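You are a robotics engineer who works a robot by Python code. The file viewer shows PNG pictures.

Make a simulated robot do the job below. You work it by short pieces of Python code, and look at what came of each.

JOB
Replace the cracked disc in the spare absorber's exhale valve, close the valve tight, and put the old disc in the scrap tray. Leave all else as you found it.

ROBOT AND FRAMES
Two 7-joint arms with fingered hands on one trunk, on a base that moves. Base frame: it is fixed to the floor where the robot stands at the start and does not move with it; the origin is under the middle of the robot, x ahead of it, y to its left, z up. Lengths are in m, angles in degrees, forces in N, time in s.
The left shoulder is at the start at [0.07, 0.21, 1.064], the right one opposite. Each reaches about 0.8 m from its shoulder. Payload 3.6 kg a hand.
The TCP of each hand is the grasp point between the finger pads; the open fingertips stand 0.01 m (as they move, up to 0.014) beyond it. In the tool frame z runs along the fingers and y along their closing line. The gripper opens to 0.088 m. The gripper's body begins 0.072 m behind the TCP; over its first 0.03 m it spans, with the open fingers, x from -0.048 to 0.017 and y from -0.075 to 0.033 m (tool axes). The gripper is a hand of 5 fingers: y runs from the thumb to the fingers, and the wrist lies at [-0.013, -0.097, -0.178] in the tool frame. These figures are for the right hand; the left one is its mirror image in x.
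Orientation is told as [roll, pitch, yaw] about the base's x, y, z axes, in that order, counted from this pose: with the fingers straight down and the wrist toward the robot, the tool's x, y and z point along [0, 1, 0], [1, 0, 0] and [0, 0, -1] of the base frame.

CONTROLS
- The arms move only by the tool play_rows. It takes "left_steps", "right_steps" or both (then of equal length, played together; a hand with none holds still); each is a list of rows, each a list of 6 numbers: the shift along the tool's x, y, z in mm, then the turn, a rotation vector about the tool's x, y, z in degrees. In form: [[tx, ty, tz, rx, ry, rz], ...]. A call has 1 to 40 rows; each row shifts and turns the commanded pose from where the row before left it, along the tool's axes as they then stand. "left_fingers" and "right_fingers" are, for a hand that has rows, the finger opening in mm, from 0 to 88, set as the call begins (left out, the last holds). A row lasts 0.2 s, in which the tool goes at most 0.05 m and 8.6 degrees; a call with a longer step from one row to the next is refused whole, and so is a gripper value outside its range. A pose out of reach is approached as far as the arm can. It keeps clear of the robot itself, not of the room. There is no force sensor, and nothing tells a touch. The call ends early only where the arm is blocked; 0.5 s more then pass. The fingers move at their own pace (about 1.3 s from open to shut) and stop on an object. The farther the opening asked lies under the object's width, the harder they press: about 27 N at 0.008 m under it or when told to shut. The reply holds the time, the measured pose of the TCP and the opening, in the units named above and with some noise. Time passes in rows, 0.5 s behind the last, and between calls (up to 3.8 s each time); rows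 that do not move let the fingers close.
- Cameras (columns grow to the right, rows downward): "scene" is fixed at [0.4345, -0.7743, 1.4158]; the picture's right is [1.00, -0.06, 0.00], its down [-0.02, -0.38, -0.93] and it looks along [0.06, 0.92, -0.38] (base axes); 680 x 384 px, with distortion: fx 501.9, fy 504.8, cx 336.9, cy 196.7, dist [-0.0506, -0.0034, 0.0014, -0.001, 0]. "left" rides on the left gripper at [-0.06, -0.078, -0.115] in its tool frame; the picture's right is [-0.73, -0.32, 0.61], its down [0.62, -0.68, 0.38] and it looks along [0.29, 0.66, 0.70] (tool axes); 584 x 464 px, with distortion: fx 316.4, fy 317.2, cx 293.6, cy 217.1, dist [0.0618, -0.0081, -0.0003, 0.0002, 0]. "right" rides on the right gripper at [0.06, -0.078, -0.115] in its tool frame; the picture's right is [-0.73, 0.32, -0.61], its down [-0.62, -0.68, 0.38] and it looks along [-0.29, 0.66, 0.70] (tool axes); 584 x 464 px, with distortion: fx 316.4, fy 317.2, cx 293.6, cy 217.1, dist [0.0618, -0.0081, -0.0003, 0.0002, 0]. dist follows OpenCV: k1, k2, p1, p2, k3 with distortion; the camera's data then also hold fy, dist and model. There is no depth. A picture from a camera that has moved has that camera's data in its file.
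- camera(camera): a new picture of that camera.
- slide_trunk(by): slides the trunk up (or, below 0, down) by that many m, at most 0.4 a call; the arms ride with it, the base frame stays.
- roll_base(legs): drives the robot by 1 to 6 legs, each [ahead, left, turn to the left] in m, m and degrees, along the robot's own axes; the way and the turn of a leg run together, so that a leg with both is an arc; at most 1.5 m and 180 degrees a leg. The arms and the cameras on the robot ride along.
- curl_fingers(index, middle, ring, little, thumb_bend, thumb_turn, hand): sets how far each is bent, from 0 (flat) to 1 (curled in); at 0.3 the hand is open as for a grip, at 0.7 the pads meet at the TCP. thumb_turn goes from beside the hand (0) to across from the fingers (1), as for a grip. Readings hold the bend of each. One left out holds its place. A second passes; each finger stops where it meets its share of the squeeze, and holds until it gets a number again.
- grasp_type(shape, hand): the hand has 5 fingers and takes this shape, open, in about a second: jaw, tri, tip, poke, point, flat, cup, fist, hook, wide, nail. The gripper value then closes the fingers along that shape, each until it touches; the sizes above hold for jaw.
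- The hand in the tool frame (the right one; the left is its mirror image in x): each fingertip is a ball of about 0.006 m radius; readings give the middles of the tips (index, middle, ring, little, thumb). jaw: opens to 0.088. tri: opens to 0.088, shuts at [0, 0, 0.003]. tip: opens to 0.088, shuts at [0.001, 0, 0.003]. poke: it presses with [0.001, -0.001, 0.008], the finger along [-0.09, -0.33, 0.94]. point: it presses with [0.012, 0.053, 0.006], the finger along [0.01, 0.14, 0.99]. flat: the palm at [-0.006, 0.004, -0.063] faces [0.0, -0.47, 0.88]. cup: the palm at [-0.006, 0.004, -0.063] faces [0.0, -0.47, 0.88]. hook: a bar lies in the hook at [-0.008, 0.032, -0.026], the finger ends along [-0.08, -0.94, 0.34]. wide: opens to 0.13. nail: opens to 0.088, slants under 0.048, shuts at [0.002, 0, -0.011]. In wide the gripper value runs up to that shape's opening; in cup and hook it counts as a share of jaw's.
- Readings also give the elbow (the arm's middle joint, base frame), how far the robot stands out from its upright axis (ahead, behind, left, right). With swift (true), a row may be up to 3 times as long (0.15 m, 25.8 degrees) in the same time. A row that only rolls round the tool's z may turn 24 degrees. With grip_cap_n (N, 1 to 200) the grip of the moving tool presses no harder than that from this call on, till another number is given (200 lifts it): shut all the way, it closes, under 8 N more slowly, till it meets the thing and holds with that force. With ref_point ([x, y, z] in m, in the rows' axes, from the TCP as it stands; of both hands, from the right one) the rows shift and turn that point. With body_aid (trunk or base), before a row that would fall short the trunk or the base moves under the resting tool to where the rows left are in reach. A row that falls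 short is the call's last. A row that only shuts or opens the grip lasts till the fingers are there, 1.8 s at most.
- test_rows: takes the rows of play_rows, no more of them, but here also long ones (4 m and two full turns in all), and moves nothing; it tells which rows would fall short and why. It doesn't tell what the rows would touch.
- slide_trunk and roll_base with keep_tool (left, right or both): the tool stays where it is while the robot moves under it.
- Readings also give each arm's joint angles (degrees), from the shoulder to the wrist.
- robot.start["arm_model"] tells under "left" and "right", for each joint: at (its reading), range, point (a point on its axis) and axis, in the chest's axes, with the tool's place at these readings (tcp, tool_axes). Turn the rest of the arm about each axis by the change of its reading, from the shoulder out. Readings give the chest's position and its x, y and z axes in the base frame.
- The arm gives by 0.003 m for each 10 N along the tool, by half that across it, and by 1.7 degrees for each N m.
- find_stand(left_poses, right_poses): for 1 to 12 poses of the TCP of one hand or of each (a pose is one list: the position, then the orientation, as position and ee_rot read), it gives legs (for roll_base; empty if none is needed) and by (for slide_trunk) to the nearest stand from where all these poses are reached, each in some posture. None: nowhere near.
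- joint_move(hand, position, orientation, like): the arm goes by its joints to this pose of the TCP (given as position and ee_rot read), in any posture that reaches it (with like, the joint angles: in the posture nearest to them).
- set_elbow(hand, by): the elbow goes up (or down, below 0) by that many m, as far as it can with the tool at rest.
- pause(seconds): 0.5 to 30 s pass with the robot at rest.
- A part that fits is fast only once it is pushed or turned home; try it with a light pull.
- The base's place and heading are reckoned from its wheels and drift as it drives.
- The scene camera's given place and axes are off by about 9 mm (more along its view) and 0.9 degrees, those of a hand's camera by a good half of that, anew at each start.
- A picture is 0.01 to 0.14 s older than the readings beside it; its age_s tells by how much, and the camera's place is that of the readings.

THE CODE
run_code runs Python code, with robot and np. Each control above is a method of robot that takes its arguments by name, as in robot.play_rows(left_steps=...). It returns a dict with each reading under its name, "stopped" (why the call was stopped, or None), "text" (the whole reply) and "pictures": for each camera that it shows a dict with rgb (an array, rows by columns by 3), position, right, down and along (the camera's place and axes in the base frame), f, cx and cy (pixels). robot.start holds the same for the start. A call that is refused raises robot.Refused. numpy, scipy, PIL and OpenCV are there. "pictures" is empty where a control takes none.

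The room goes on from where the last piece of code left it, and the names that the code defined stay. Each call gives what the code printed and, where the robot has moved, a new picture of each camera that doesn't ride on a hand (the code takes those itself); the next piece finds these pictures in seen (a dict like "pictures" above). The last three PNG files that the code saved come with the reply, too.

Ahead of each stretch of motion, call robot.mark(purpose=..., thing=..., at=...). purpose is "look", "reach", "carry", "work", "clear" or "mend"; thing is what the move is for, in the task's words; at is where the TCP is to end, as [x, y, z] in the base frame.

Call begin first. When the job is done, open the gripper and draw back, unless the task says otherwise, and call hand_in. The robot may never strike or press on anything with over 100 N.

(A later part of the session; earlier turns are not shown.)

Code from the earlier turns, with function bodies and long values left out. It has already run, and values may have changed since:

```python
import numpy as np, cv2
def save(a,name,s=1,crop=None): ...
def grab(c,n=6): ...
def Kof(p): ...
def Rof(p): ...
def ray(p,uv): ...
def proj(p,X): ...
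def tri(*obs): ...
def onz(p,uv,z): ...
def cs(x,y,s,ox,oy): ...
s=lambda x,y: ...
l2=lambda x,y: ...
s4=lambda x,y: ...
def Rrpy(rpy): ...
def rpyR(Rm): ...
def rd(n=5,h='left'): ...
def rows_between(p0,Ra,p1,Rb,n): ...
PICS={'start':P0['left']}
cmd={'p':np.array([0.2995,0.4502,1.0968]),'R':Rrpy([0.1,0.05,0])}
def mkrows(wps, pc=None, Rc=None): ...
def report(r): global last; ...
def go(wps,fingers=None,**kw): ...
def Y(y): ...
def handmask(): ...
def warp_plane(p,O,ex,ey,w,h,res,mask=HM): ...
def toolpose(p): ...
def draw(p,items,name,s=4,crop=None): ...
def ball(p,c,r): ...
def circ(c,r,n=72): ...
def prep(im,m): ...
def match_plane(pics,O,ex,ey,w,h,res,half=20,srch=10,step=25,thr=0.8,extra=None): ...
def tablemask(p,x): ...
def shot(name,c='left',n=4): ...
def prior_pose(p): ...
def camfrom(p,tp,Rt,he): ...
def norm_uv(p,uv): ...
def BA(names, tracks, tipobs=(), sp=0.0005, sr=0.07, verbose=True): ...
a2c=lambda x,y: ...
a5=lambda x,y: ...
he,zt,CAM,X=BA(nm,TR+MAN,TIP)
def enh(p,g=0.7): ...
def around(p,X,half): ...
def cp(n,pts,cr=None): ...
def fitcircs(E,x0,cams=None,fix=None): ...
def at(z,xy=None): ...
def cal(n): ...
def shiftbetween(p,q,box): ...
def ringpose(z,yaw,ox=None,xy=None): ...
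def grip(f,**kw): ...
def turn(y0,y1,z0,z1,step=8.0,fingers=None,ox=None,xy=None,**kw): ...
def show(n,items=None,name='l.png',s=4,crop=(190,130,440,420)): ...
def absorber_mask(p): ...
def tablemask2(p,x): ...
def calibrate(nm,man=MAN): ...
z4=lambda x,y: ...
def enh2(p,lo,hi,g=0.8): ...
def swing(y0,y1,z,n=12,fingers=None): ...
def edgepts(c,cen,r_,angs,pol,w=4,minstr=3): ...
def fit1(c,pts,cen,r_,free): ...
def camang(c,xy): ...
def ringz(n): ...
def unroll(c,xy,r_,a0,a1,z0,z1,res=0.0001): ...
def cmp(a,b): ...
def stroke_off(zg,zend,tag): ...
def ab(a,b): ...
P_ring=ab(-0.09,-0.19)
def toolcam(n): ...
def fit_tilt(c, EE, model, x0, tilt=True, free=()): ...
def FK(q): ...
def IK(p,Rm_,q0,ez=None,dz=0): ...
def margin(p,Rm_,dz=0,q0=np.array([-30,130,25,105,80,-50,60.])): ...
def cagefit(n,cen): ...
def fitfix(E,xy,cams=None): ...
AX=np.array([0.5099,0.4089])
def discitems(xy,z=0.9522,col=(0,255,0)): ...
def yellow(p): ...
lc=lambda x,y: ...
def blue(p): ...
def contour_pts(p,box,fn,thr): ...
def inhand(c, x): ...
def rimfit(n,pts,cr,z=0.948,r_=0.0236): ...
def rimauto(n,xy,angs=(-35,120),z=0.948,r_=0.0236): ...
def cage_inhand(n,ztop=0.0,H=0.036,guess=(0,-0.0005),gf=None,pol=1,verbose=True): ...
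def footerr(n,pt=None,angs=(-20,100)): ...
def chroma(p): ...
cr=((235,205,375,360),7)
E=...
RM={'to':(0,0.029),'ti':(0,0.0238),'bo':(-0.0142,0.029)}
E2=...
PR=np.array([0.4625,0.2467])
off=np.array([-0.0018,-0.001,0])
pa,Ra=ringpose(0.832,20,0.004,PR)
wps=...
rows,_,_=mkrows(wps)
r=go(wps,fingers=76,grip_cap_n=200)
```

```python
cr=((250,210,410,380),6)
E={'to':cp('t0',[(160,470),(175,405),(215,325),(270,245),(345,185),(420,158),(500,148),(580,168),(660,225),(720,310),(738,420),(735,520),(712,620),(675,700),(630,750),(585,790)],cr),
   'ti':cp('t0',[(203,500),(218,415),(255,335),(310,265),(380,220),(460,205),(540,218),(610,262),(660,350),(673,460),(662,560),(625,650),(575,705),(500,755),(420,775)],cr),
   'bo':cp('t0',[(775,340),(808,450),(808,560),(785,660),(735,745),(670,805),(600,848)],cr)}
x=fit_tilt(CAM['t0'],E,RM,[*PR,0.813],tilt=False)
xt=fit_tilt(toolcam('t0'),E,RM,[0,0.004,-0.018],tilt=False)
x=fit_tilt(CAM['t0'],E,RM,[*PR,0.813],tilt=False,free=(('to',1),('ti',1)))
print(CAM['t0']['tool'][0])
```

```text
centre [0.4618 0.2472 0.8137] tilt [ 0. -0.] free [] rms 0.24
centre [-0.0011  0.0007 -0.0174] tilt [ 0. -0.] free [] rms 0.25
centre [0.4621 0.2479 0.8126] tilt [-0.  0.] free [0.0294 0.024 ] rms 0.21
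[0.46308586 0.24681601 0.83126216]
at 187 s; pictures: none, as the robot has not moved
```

```python
p0=cmd['p'].copy()
pg=p0+np.array([0.0,-0.0034,-0.0212])
r=go([(p0+np.array([0,-0.0034,-0.009]),Y(20),1),(pg,Y(20),2)])
shot('t1'); cal('t1'); print(CAM['t1']['tool'][0])
r=grip(0)
shot('t2'); cal('t2'); print(CAM['t2']['tool'][0])
cr=((235,205,375,360),7)
draw(enh(CAM['t1']),[],'l1.png',7,cr[0]); draw(enh(CAM['t2']),[],'l2.png',7,cr[0])
```

```text
t 188.1 stop None pos [0.4649 0.2437 0.8106] rot [0.1, 0.2, 19.6] err mm [-0.8  3.2 -0.2] deg [ 0.03  0.22 -0.4 ] open 0.074
   joints [-53.7, 133.8, 29.1, 129.7, 45.3, -59.0, 116.8] bend [0.36, 0.35, 0.35, 0.35, 0.37, 0.98]
[0.46481184 0.2434678  0.81044471]
t 189.8 stop None pos [0.4644 0.2432 0.8106] rot [0.0, 0.0, 19.8] err mm [-1.3  2.7 -0.2] deg [ 0.   0.  -0.2] open 0.0473
   joints [-53.8, 133.9, 29.1, 129.8, 45.1, -59.1, 117.0] bend [0.46, 0.45, 0.5, 0.51, 0.52, 0.99]
   tips [[-0.0048, 0.0313, 0.0038], [0.0104, 0.0343, 0.0032], [0.0244, 0.0292, -0.0001], [0.0359, 0.0294, -0.0105], [-0.001, -0.0295, 0.0034]]
[0.46398793 0.2429827  0.81054351]
at 190 s; pictures: scene, l1.png, l2.png
```

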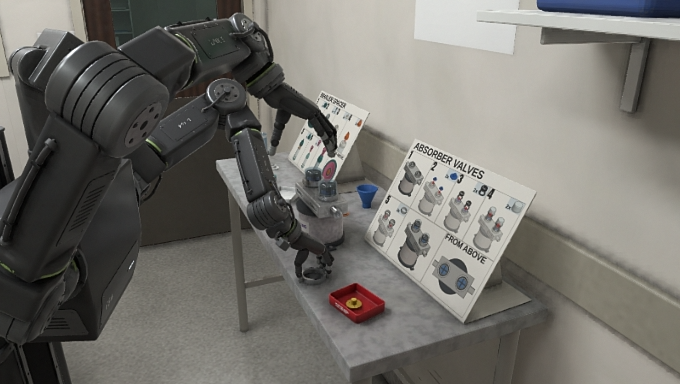

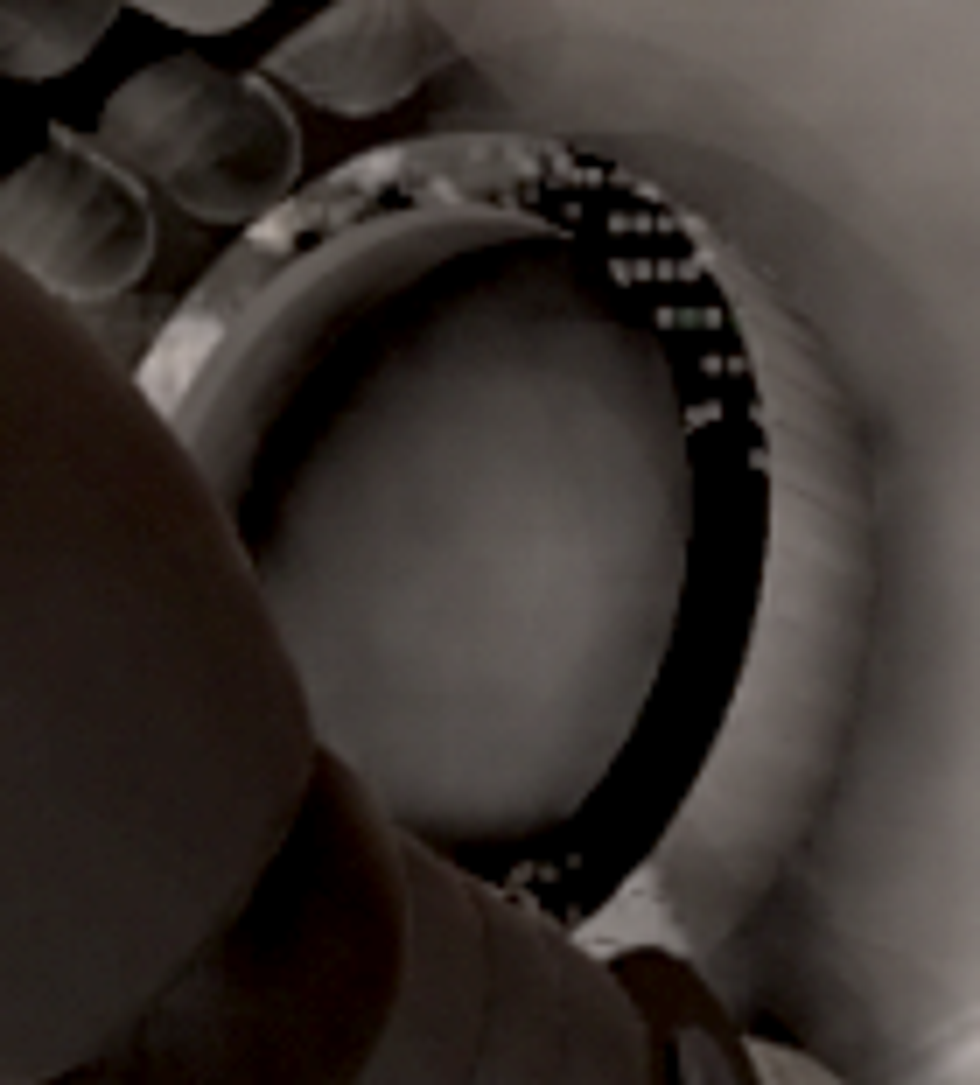

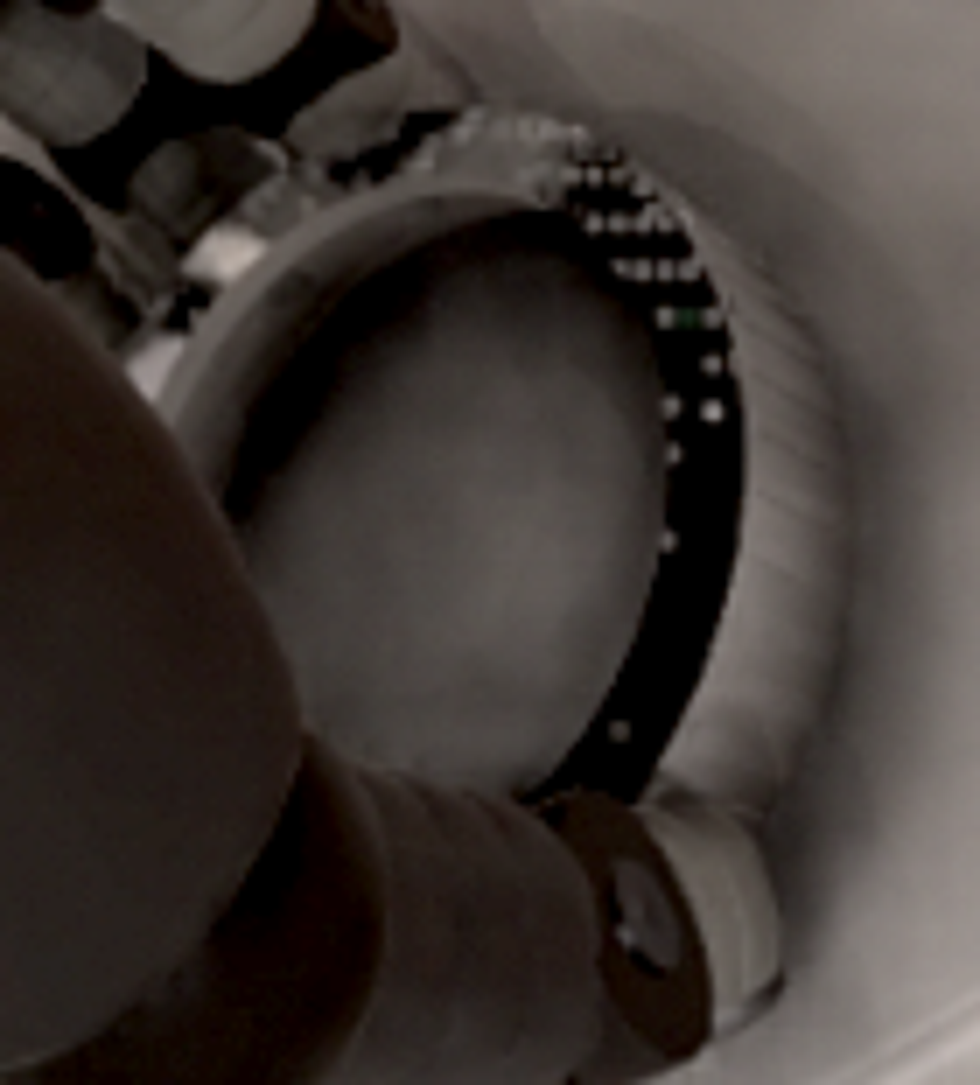

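```python
p0=cmd['p'].copy()
ph,Rh=ringpose(1.000,90,0.004)
ph=ph-np.array([-0.001,0.001,0])
wps=[(p0+[0,0,0.015],Y(20),1),(np.array([p0[0],p0[1]+0.003,0.87]),Y(26),2),(np.array([0.475,0.275,0.955]),Y(46),4),(np.array([0.495,0.340,1.004]),Y(66),4),(np.array([0.509,0.39,1.006]),Y(84),3),(ph,Rh,2)]
rows,_,_=mkrows(wps)
print(robot.test_rows(left_steps=rows)['text'][:300])
robot.mark(purpose='carry',thing='ring of the exhale valve',at=ringpose(0.955,90,0.004)[0].tolist())
r=go(wps)
shot('t3',n=6); cal('t3'); print(CAM['t3']['tool'][0], r['left_fingertips'])
cr=((230,200,380,360),6.5)
draw(enh(CAM['t3']),[],'l1.png',cr[1],cr[0])
draw(enh(CAM['t3']),[(circ([*AX,0.9773],0.0228),(0,255,0)),(circ([*AX,0.9704],0.0207),(255,255,0)),(circ([*AX,0.950],0.026),(255,0,0))],'l2.png',cr[1],cr[0])
```

```text
every row is in reach
left fingertips at the last pose, as now bent (base frame): [[0.519, 0.443, 0.995], [0.504, 0.445, 0.996], [0.49, 0.44, 0.999], [0.478, 0.441, 1.009], [0.515, 0.382, 0.996]]
t 193.7 stop None pos [0.5144 0.412  0.9998] rot [-0.2, 0.0, 90.1] err mm [-0.5  4.1 -0.2] deg [ 0.  -0.2  0.1] open 0.0424
   joints [-31.3, 145.7, 17.2, 92.6, 102.6, -81.4, 117.3] bend [0.47, 0.45, 0.5, 0.52, 0.55, 1.0]
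[0.51428352 0.41132839 0.99906654] [[-0.006, 0.0306, 0.0034], [0.009, 0.0328, 0.0023], [0.0232, 0.0288, 0.0014], [0.0356, 0.028, -0.0112], [0.0009, -0.0299, 0.0023]]
at 194 s; pictures: scene, l1.png, l2.png
```

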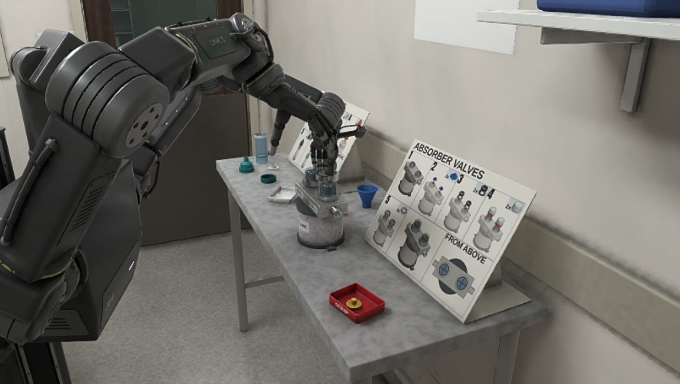

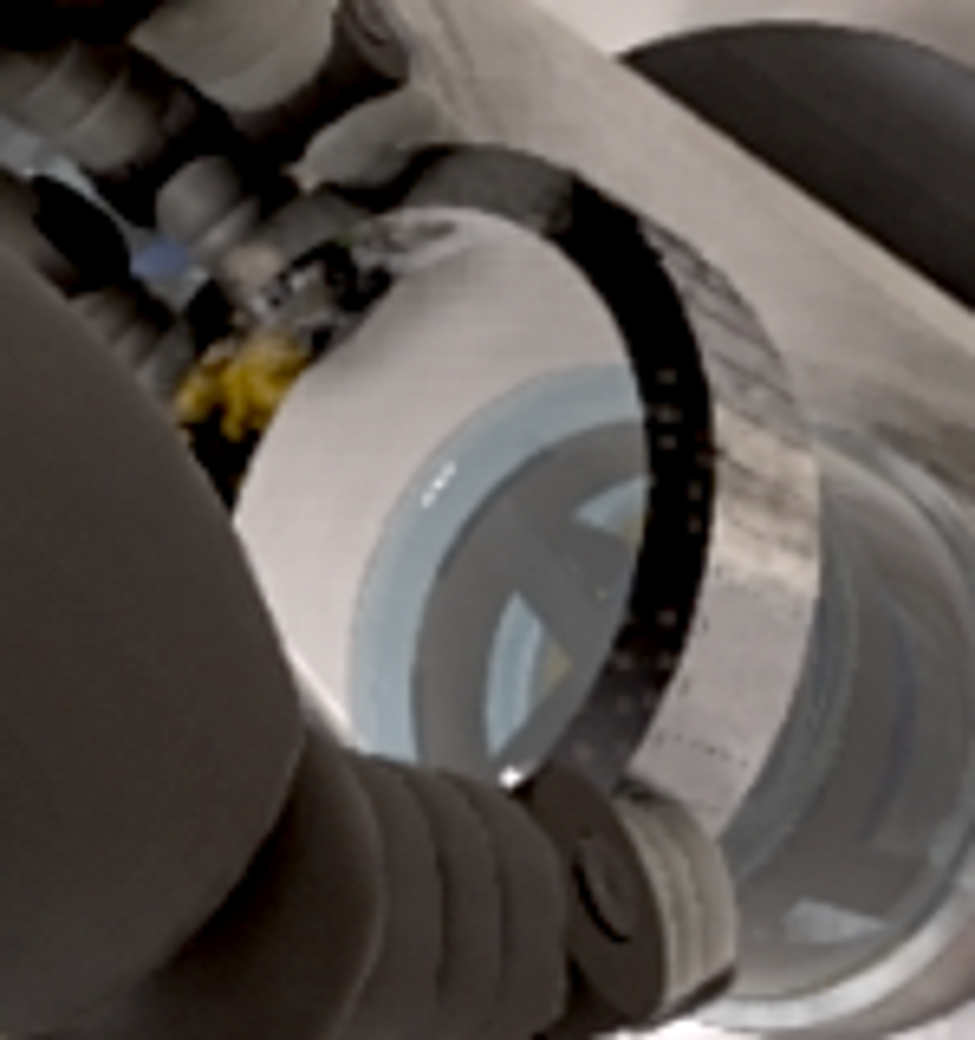

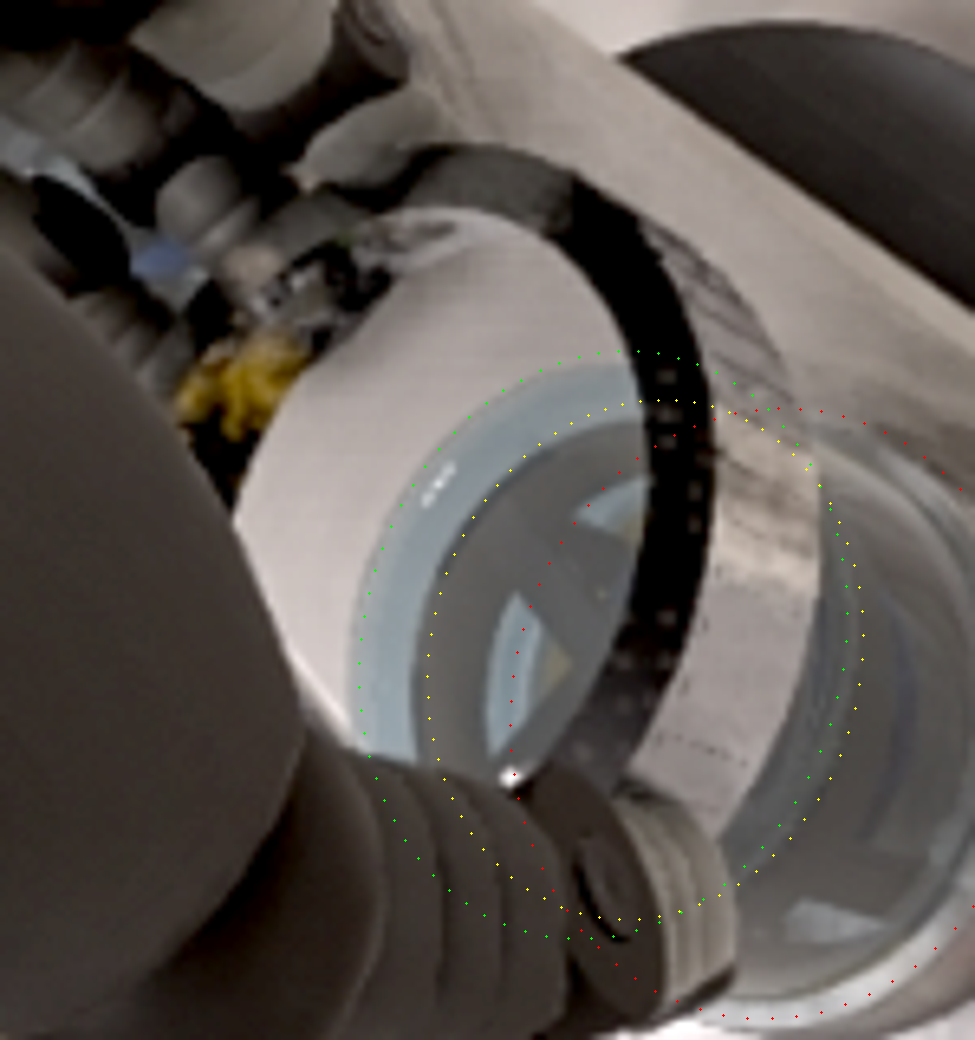

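```python
E={'to':cp('t3',[(440,146),(510,148),(575,175),(640,225),(685,305),(712,410),(715,520),(700,620),(668,705),(630,765)],cr),
   'ti':cp('t3',[(385,212),(450,207),(520,222),(580,265),(625,340),(648,440),(645,540),(625,630),(590,705),(545,760)],cr),
   'bo':cp('t3',[(720,265),(780,350),(815,460),(820,560),(803,670),(770,755),(725,825)],cr)}
xt=fit_tilt(toolcam('t3'),E,RM,[0,0.004,0.004],tilt=True)
xt0=fit_tilt(toolcam('t3'),E,RM,[0,0.004,0.004],tilt=False)
xw=fit_tilt(CAM['t3'],E,RM,[*AX,1.004],tilt=True)
c=CAM['t3']
D=[u for _,u in cp('t3',[(625,362),(560,369),(500,395),(440,445),(390,520),(357,610),(350,700),(857,640),(845,730),(810,810),(760,870)],cr)]
G=[u for _,u in cp('t3',[(635,420),(580,432),(520,468),(465,530),(425,610),(412,690),(418,755)],cr)]
print('dome',fit1(c,D,[*AX,0.9773],0.0232,'xy'),fit1(c,D,[*AX,0.9773],0.0232,'xyr'),fit1(c,D[:7],[*AX,0.9773],0.0228,'xy'))
print('cage',fit1(c,G,[*AX,0.9704],0.0207,'xy'))
for n in ['h2','i0','g2']:
    print(n,CAM[n]['tool'][0].round(4),PICS[n]['cmd'][0].round(4))
draw(enh(CAM['i0']),[(circ([*AX,0.9773],0.0228),(0,255,0)),(circ([*AX,0.9704],0.0207),(255,255,0)),(circ([*AX,0.950],0.026),(255,0,0))],'l2.png',cr[1],cr[0])
draw(enh(CAM['h2']),[(circ([*AX,0.9773],0.0228),(0,255,0)),(circ([*AX,0.9704],0.0207),(255,255,0)),(circ([*AX,0.950],0.026),(255,0,0))],'l3.png',cr[1],cr[0])
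draw(enh(CAM['t3']),[],'l1.png',2)
```

```text
centre [0.0022 0.0056 0.0018] tilt [-1.4 -1.4] free [] rms 0.14
centre [0.0011 0.0051 0.0037] tilt [-0. -0.] free [] rms 0.18
centre [0.5086 0.4135 1.0008] tilt [ 1.3 -1.6] free [] rms 0.14
dome (array([0.509 , 0.4082, 0.9773, 0.0232]), 0.23, 11) (array([0.5091, 0.408 , 0.9773, 0.0236]), 0.16, 11) (array([0.5087, 0.4088, 0.9773, 0.0228]), 0.06, 7)
cage (array([0.5078, 0.4082, 0.9704, 0.0207]), 0.08, 7)
h2 [0.5115 0.4058 0.9601] [0.5128 0.4088 0.96  ]
i0 [0.511  0.4075 1.0038] [0.5138 0.4098 1.005 ]
g2 [0.514  0.4086 0.9547] [0.5128 0.4088 0.9585]
at 194 s; pictures: l2.png, l3.png, l1.png
```

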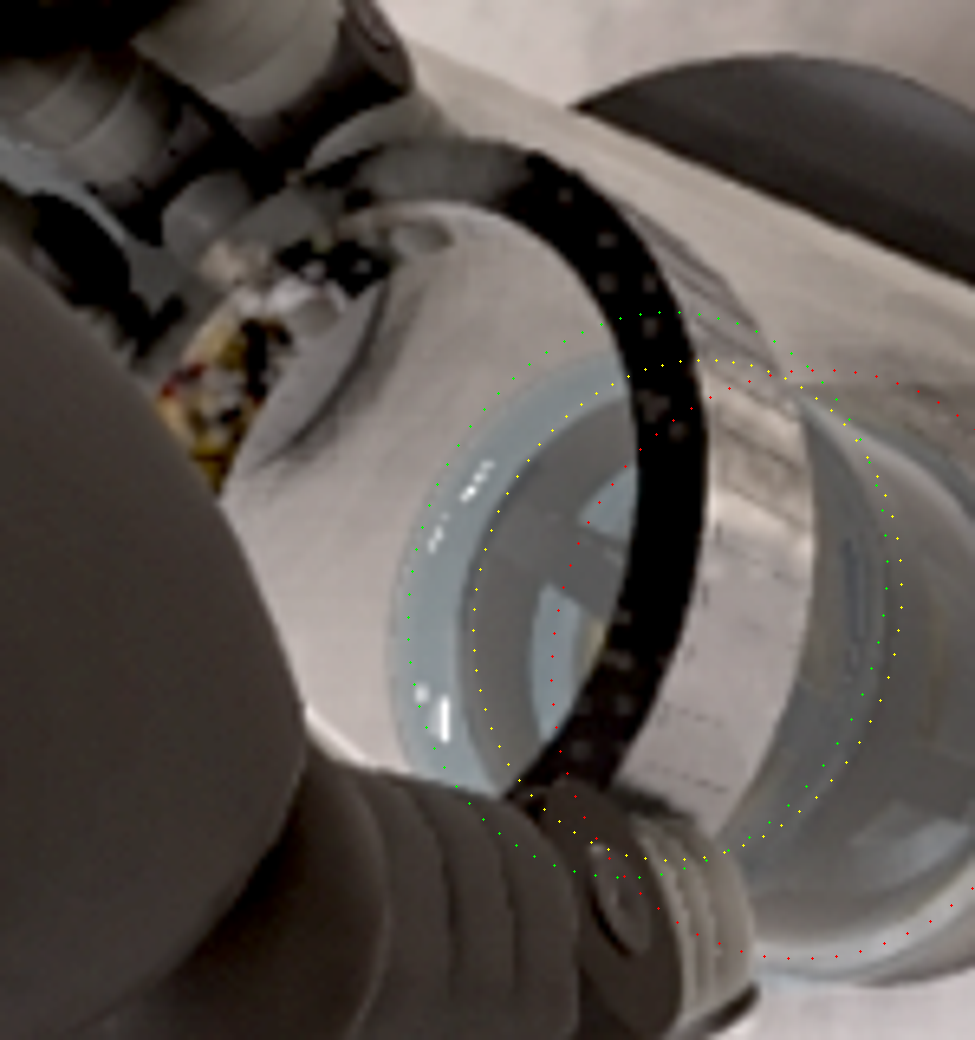

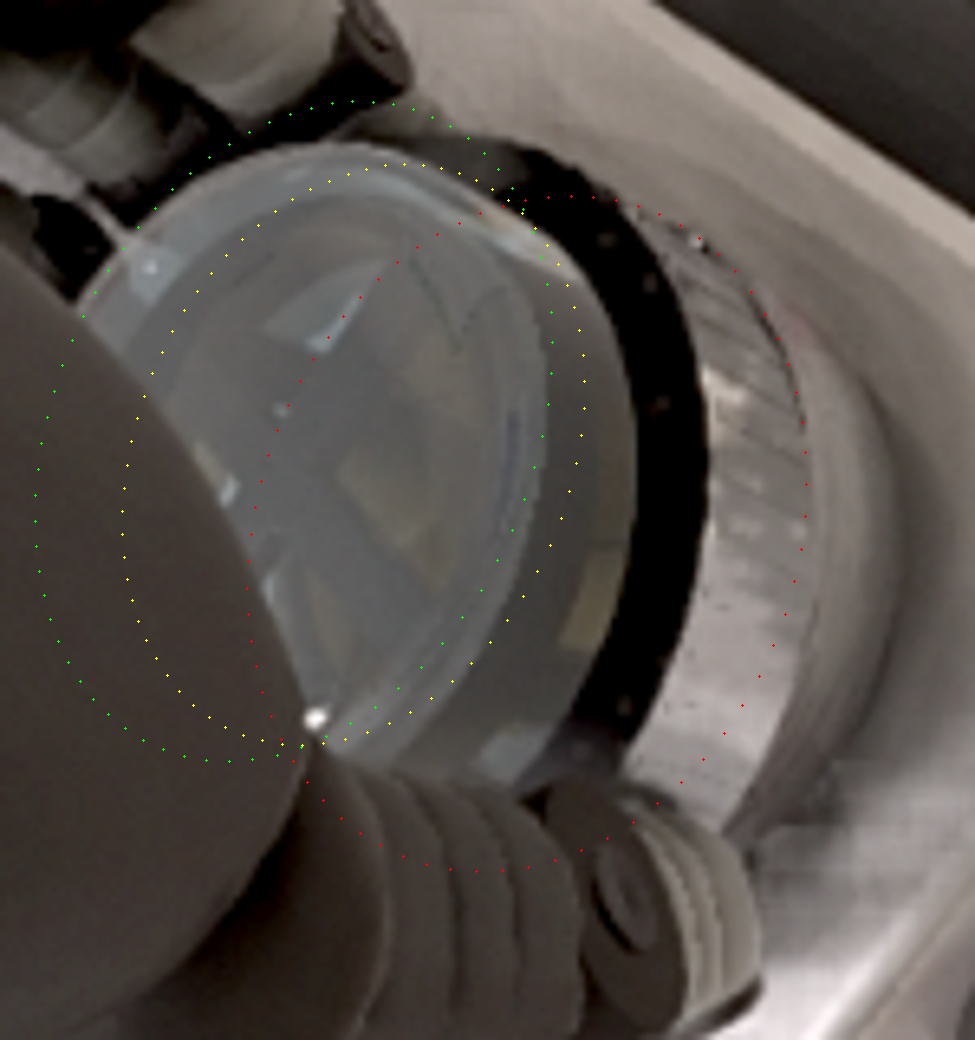

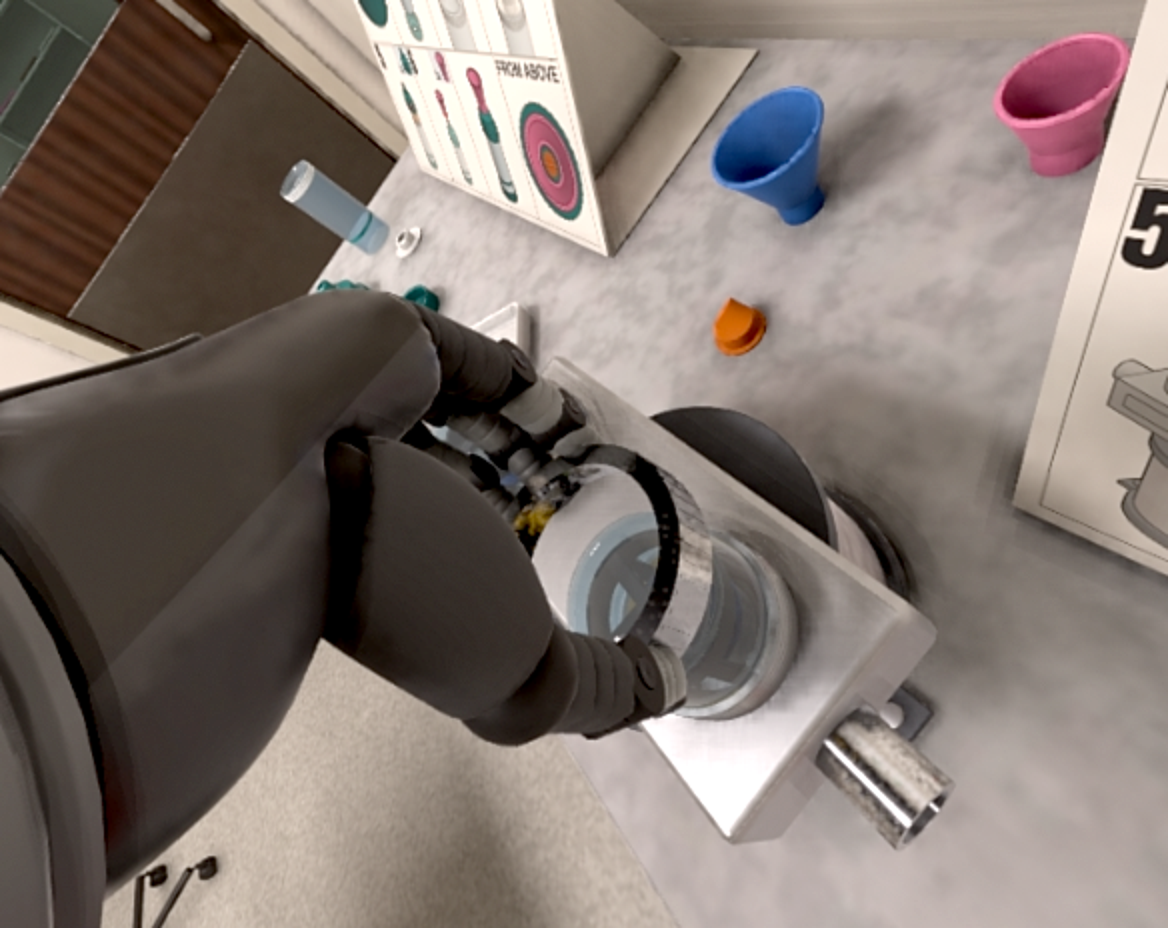

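```python
p0=cmd['p'].copy()
p1=p0+np.array([-0.0002,-0.0045,-0.006])
p2=p0+np.array([-0.0002,-0.0045,-0.0145])
r=go([(p1,Y(90),2),(p2,Y(90),2)])
shot('t4',n=6); cal('t4'); print(CAM['t4']['tool'][0], r['left_fingertips'])
c=CAM['t4']; rc=inhand(c,[0.0011,0.0051,0.0037]); print('ring centre',rc)
draw(enh(c),[],'l1.png',cr[1],cr[0])
draw(enh(c),[(circ([0.5089,0.4083,0.9773],0.0232),(0,255,0)),(circ(rc,0.0238),(255,255,0)),(circ(rc,0.029),(255,255,0)),(circ([*AX,0.950],0.026),(255,0,0))],'l2.png',cr[1],cr[0])
```

```text
t 195.2 stop None pos [0.5131 0.4072 0.9828] rot [-0.1, 0.2, 90.0] err mm [-1.6  3.8 -2.7] deg [-0.2 -0.1  0. ] open 0.0425
   joints [-32.6, 145.7, 17.1, 94.2, 102.0, -80.0, 119.5] bend [0.47, 0.45, 0.5, 0.52, 0.55, 1.0]
[0.51283424 0.4071748  0.9830801 ] [[-0.0054, 0.0309, 0.003], [0.009, 0.0328, 0.0023], [0.0235, 0.0283, -0.0002], [0.0356, 0.028, -0.0112], [-0.0004, -0.0289, 0.0024]]
ring centre [0.50773029 0.40828921 0.98677033]
at 195 s; pictures: scene, l1.png, l2.png
```

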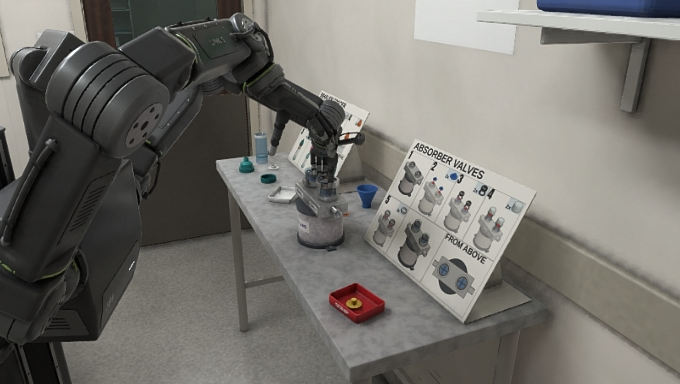

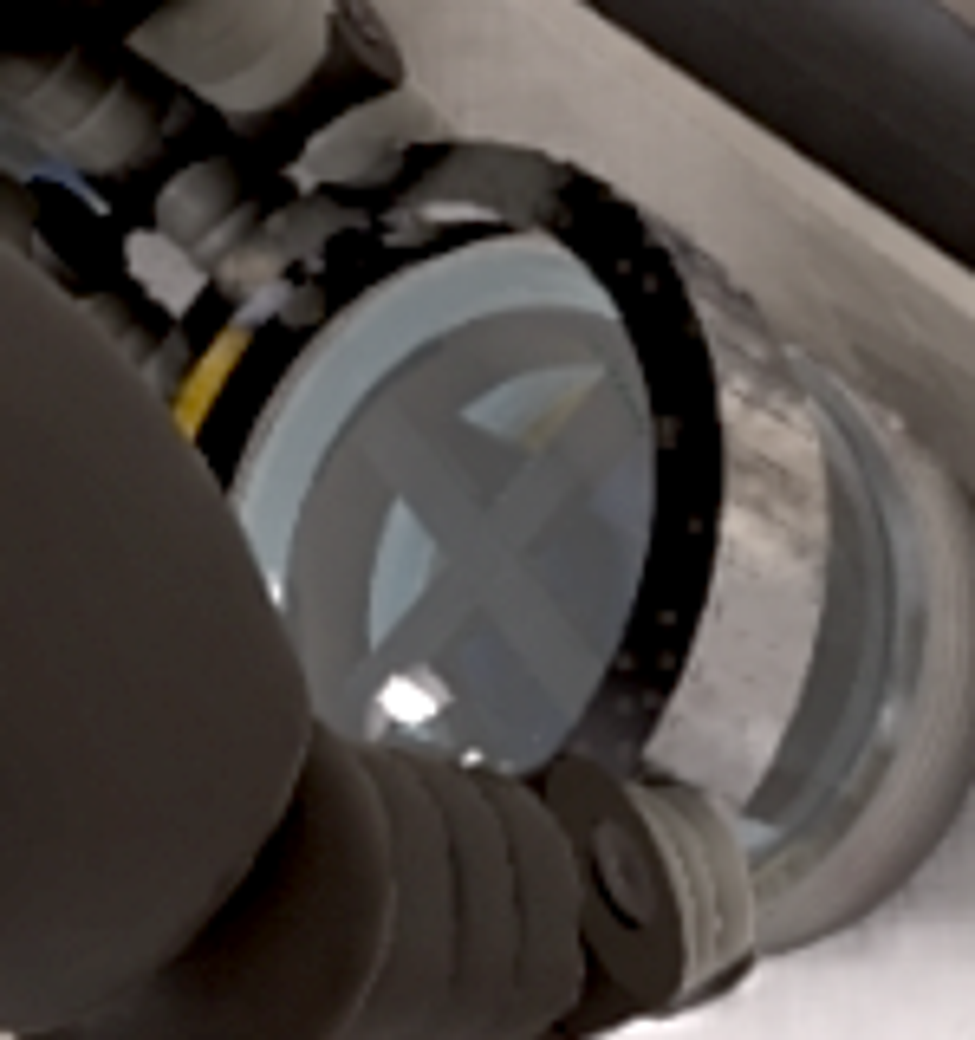

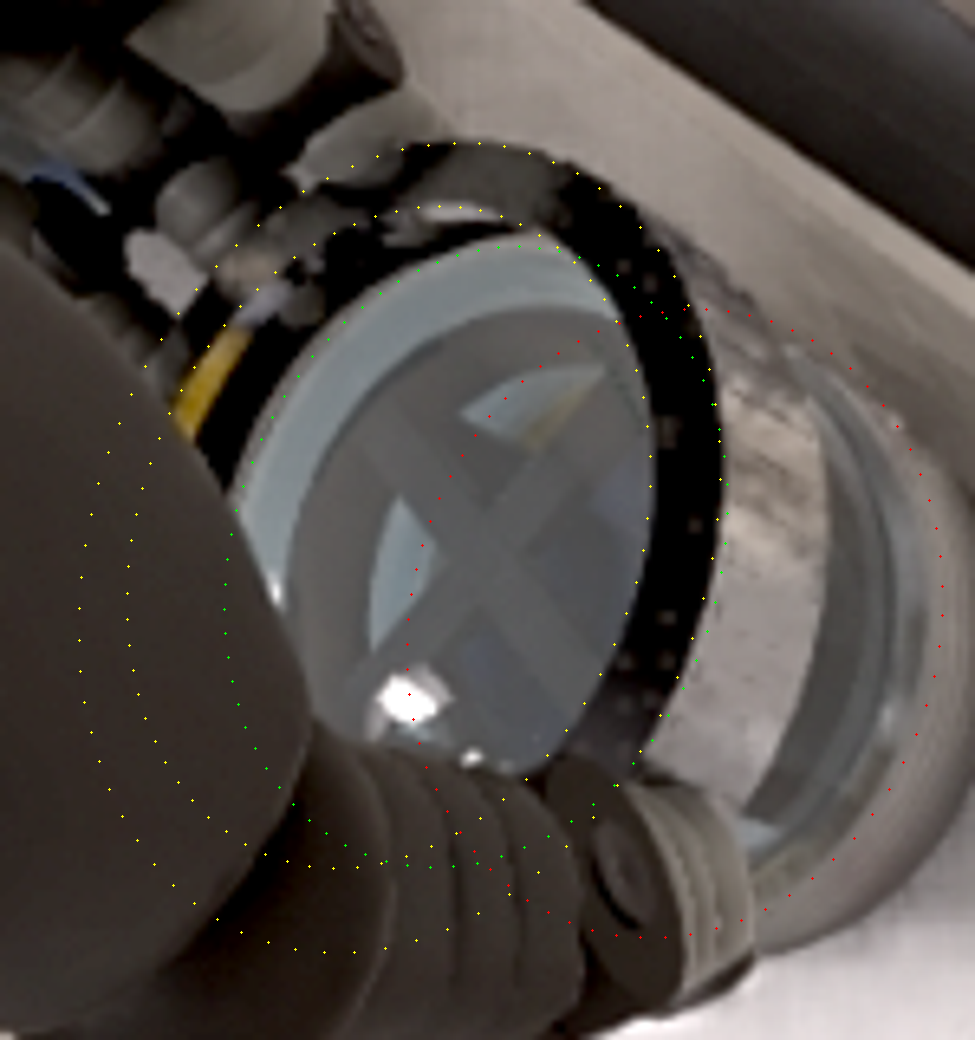

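```python
D=[u for _,u in cp('t4',[(530,231),(480,237),(420,260),(360,300),(300,370),(255,440),(235,495)],cr)]
G=[u for _,u in cp('t4',[(600,312),(540,305),(480,317),(420,345),(360,400),(315,475),(292,555),(290,630)],cr)]
print('dome',fit1(c,D,[*AX,0.9773],0.0232,'xy'),fit1(c,D,[*AX,0.9773],0.0228,'xy'))
print('cage',fit1(c,G,[*AX,0.9704],0.0207,'xy'))
E={'to':cp('t4',[(440,143),(510,146),(575,170),(640,220),(690,305),(718,410),(720,520),(705,620),(672,705),(645,750)],cr),
   'ti':cp('t4',[(400,212),(450,205),(520,220),(580,260),(630,340),(654,440),(650,540),(628,630),(595,700),(550,757)],cr),
   'bo':cp('t4',[(730,270),(785,350),(820,460),(826,560),(808,670),(775,755),(745,810)],cr)}
xw=fit_tilt(c,E,RM,rc,tilt=True);xw=fit_tilt(c,E,RM,rc,tilt=False)
```

```text
dome (array([0.5093, 0.4093, 0.9773, 0.0232]), 0.23, 7) (array([0.5092, 0.4097, 0.9773, 0.0228]), 0.28, 7)
cage (array([0.5076, 0.4094, 0.9704, 0.0207]), 0.13, 8)
centre [0.5077 0.4089 0.9854] tilt [ 0.6 -1.3] free [] rms 0.11
centre [0.5081 0.408  0.9869] tilt [ 0. -0.] free [] rms 0.13
at 195 s; pictures: none, as the robot has not moved
```

```python
p0=cmd['p'].copy()
r=go([(p0+np.array([0.0012,0.0006,-0.003]),Y(90),1),(p0+np.array([0.0012,0.0006,-0.010]),Y(90),2),(p0+np.array([0.0012,0.0006,-0.0195]),Y(90),2)])
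shot('t5',n=6); cal('t5'); print(CAM['t5']['tool'][0], r['left_fingertips'])
c=CAM['t5']; rc=inhand(c,[0.0011,0.0051,0.0037]); print('ring centre',rc)
draw(enh(c),[],'l1.png',cr[1],cr[0])
draw(enh(c),[(circ([0.5093,0.4088,0.9773],0.0232),(0,255,0)),(circ(rc,0.0238),(255,255,0)),(circ(rc,0.029),(255,255,0)),(circ([0.5093,0.4088,0.931],0.028),(255,0,0))],'l2.png',cr[1],cr[0])
cg=CAM['g2']
draw(enh(cg),[(circ([0.5093,0.4088,0.9773],0.0232),(0,255,0)),(circ([0.5093,0.4088,0.958],0.029),(255,255,0)),(circ([0.5093,0.4088,0.931],0.028),(255,0,0))],'l3.png',cr[1],cr[0])
```

```text
t 196.8 stop None pos [0.5158 0.408  0.9629] rot [-0.1, 0.2, 90.0] err mm [-0.1  4.  -3.1] deg [-0.2 -0.1  0. ] open 0.0425
   joints [-34.7, 145.6, 16.8, 94.9, 100.9, -78.2, 121.4] bend [0.47, 0.46, 0.5, 0.52, 0.55, 1.0]
[0.51530661 0.40720974 0.96381797] [[-0.0054, 0.0309, 0.003], [0.009, 0.0328, 0.0023], [0.0235, 0.0283, -0.0002], [0.0356, 0.028, -0.0112], [-0.0001, -0.0297, 0.0031]]
ring centre [0.51020699 0.40832973 0.96751249]
at 197 s; pictures: scene, l1.png, l2.png, l3.png
```

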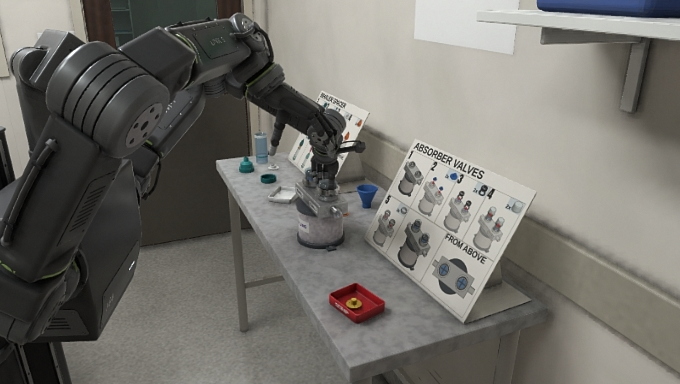

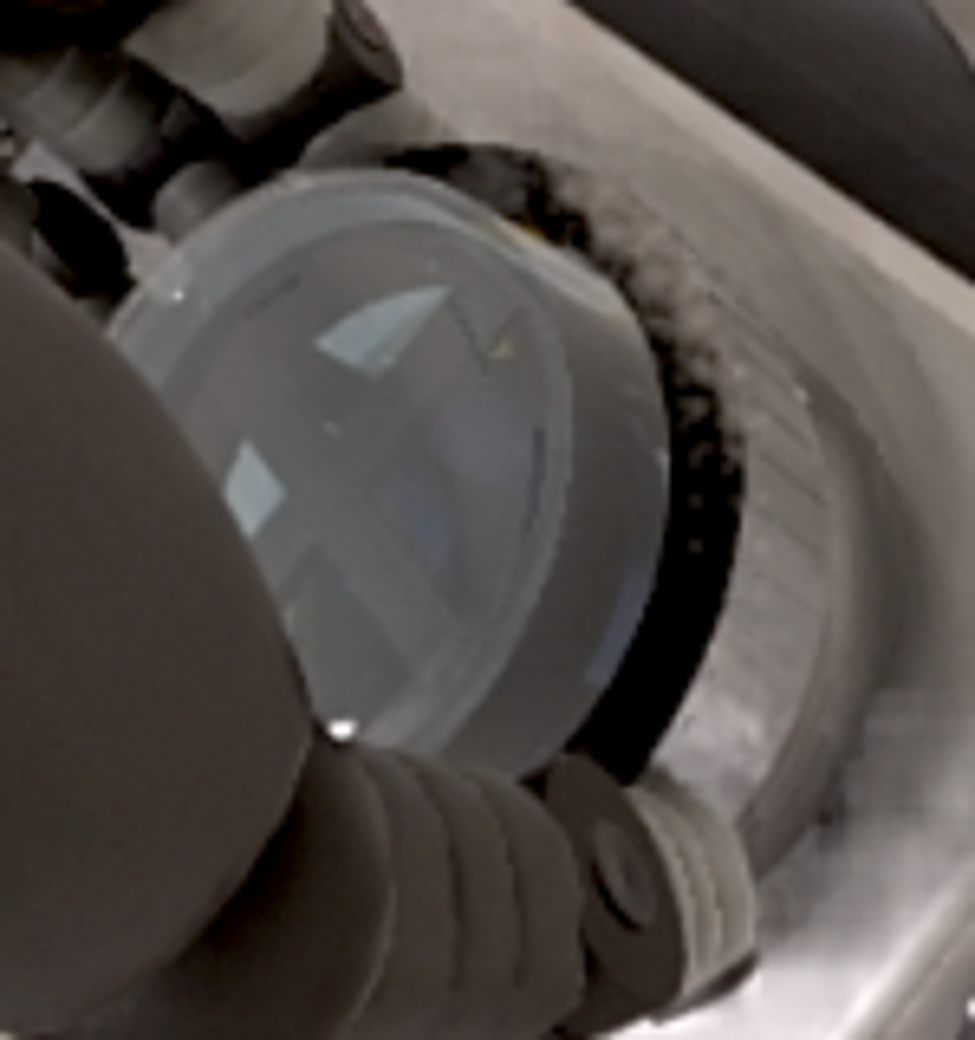

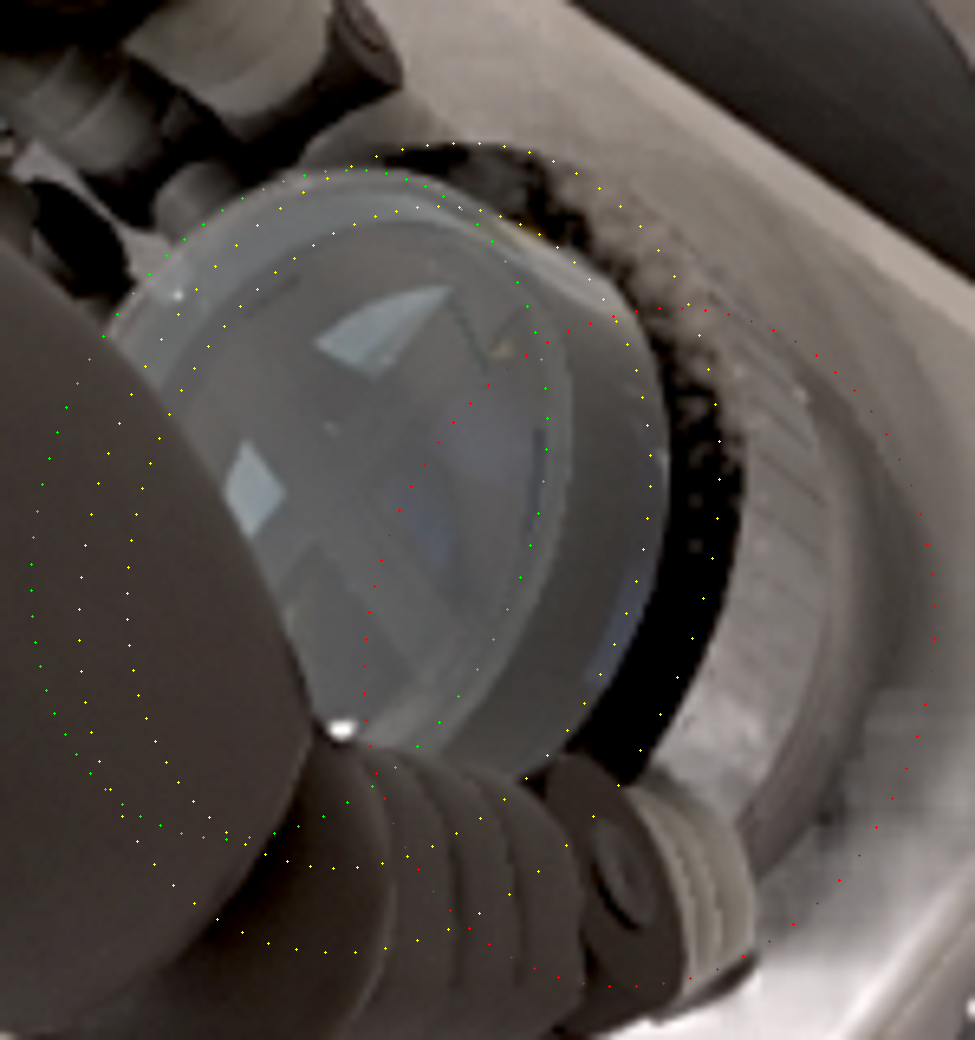

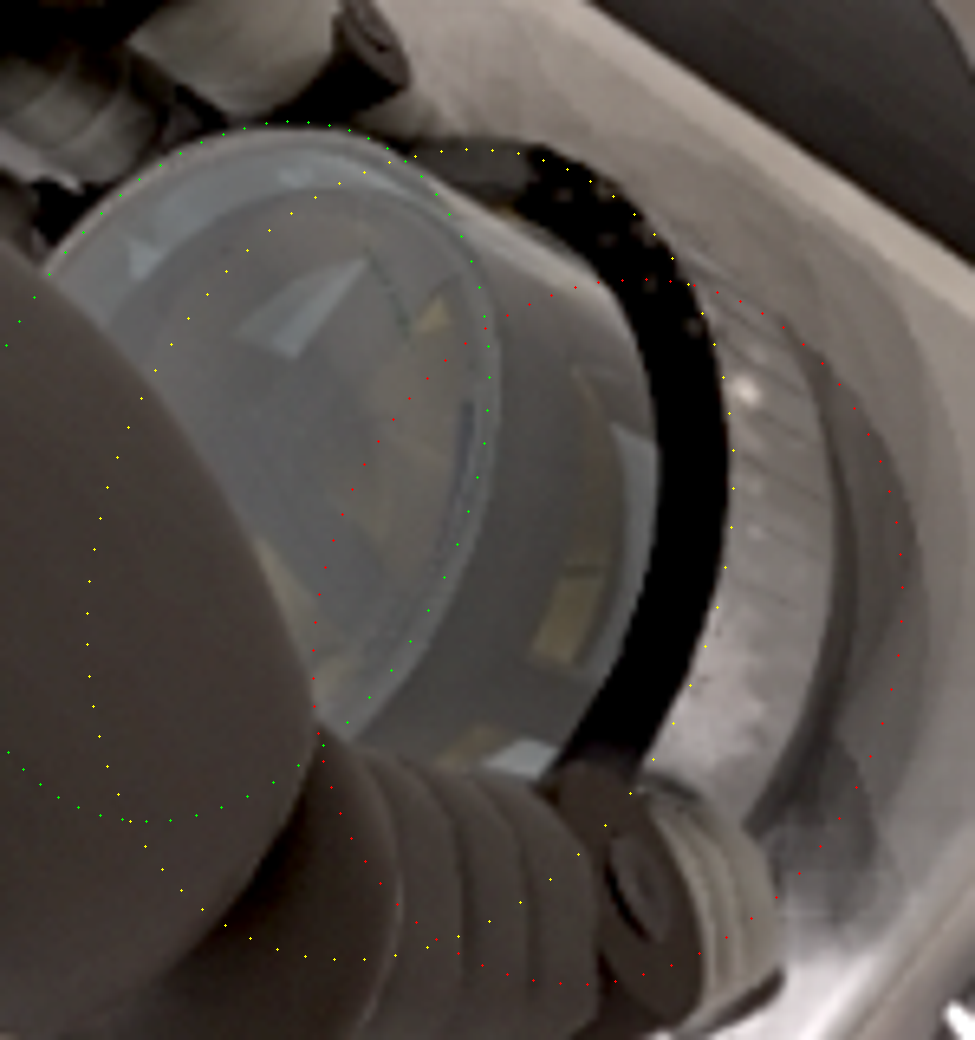

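```python
E={'to':cp('t5',[(440,146),(500,146),(735,420),(745,500),(733,590),(705,670),(672,730),(645,775)],cr),
   'ti':cp('t5',[(620,295),(650,355),(668,430),(667,510),(652,590),(622,665),(590,720),(565,748)],cr),
   'bo':cp('t5',[(800,395),(822,470),(830,560),(820,650),(795,730),(760,795),(742,822)],cr)}
xw=fit_tilt(c,E,RM,rc,tilt=True);xw0=fit_tilt(c,E,RM,rc,tilt=False)
fit_tilt(toolcam('t5'),E,RM,[0,0.005,0.003],tilt=True)
DD={'d':cp('t5',[(110,325),(170,250),(240,198),(320,172),(400,172),(570,390),(572,470),(555,560),(520,635),(475,705),(440,748)],cr)}
fit_tilt(c,DD,{'d':(0,0.0236)},[*AX,0.9773],tilt=True);fit_tilt(c,DD,{'d':(0,0.0236)},[*AX,0.9773],tilt=False)
Dg={'d':cp('g2',[(50,270),(110,200),(180,152),(260,127),(340,133),(500,350),(500,440),(482,530),(447,610),(400,685),(360,730)],cr)}
fit_tilt(cg,Dg,{'d':(0,0.0236)},[*AX,0.9773],tilt=True);fit_tilt(cg,Dg,{'d':(0,0.0236)},[*AX,0.9773],tilt=False)
print(fit1(c,[u for _,u in DD['d']],[*AX,0.9773],0.0236,'xyr'),fit1(cg,[u for _,u in Dg['d']],[*AX,0.9773],0.0236,'xyr'))
sc=grab('scene',10); PICS['sc_t5']=sc
save(enh(sc)['rgb'],'sc.png',12,(295,150,365,225))
draw(enh2(c,40,170),[],'l1.png',4,(200,170,440,410))
```

```text
centre [0.5118 0.4061 0.9711] tilt [-0.5  6.2] free [] rms 0.13
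centre [0.5106 0.409  0.9651] tilt [0. 0.] free [] rms 0.38
centre [-0.0011  0.0035  0.0073] tilt [6.2 0.3] free [] rms 0.13
centre [0.5081 0.4117 0.9727] tilt [3.4 2.3] free [] rms 0.1
centre [0.5109 0.4069 0.9788] tilt [0. 0.] free [] rms 0.29
centre [0.5066 0.4129 0.9716] tilt [4.5 0.8] free [] rms 0.06
centre [0.51   0.407  0.9787] tilt [0. 0.] free [] rms 0.24
(array([0.51  , 0.4081, 0.9773, 0.0239]), 0.29, 11) (array([0.5091, 0.4082, 0.9773, 0.0239]), 0.22, 11)
at 197 s; pictures: sc.png, l1.png
```

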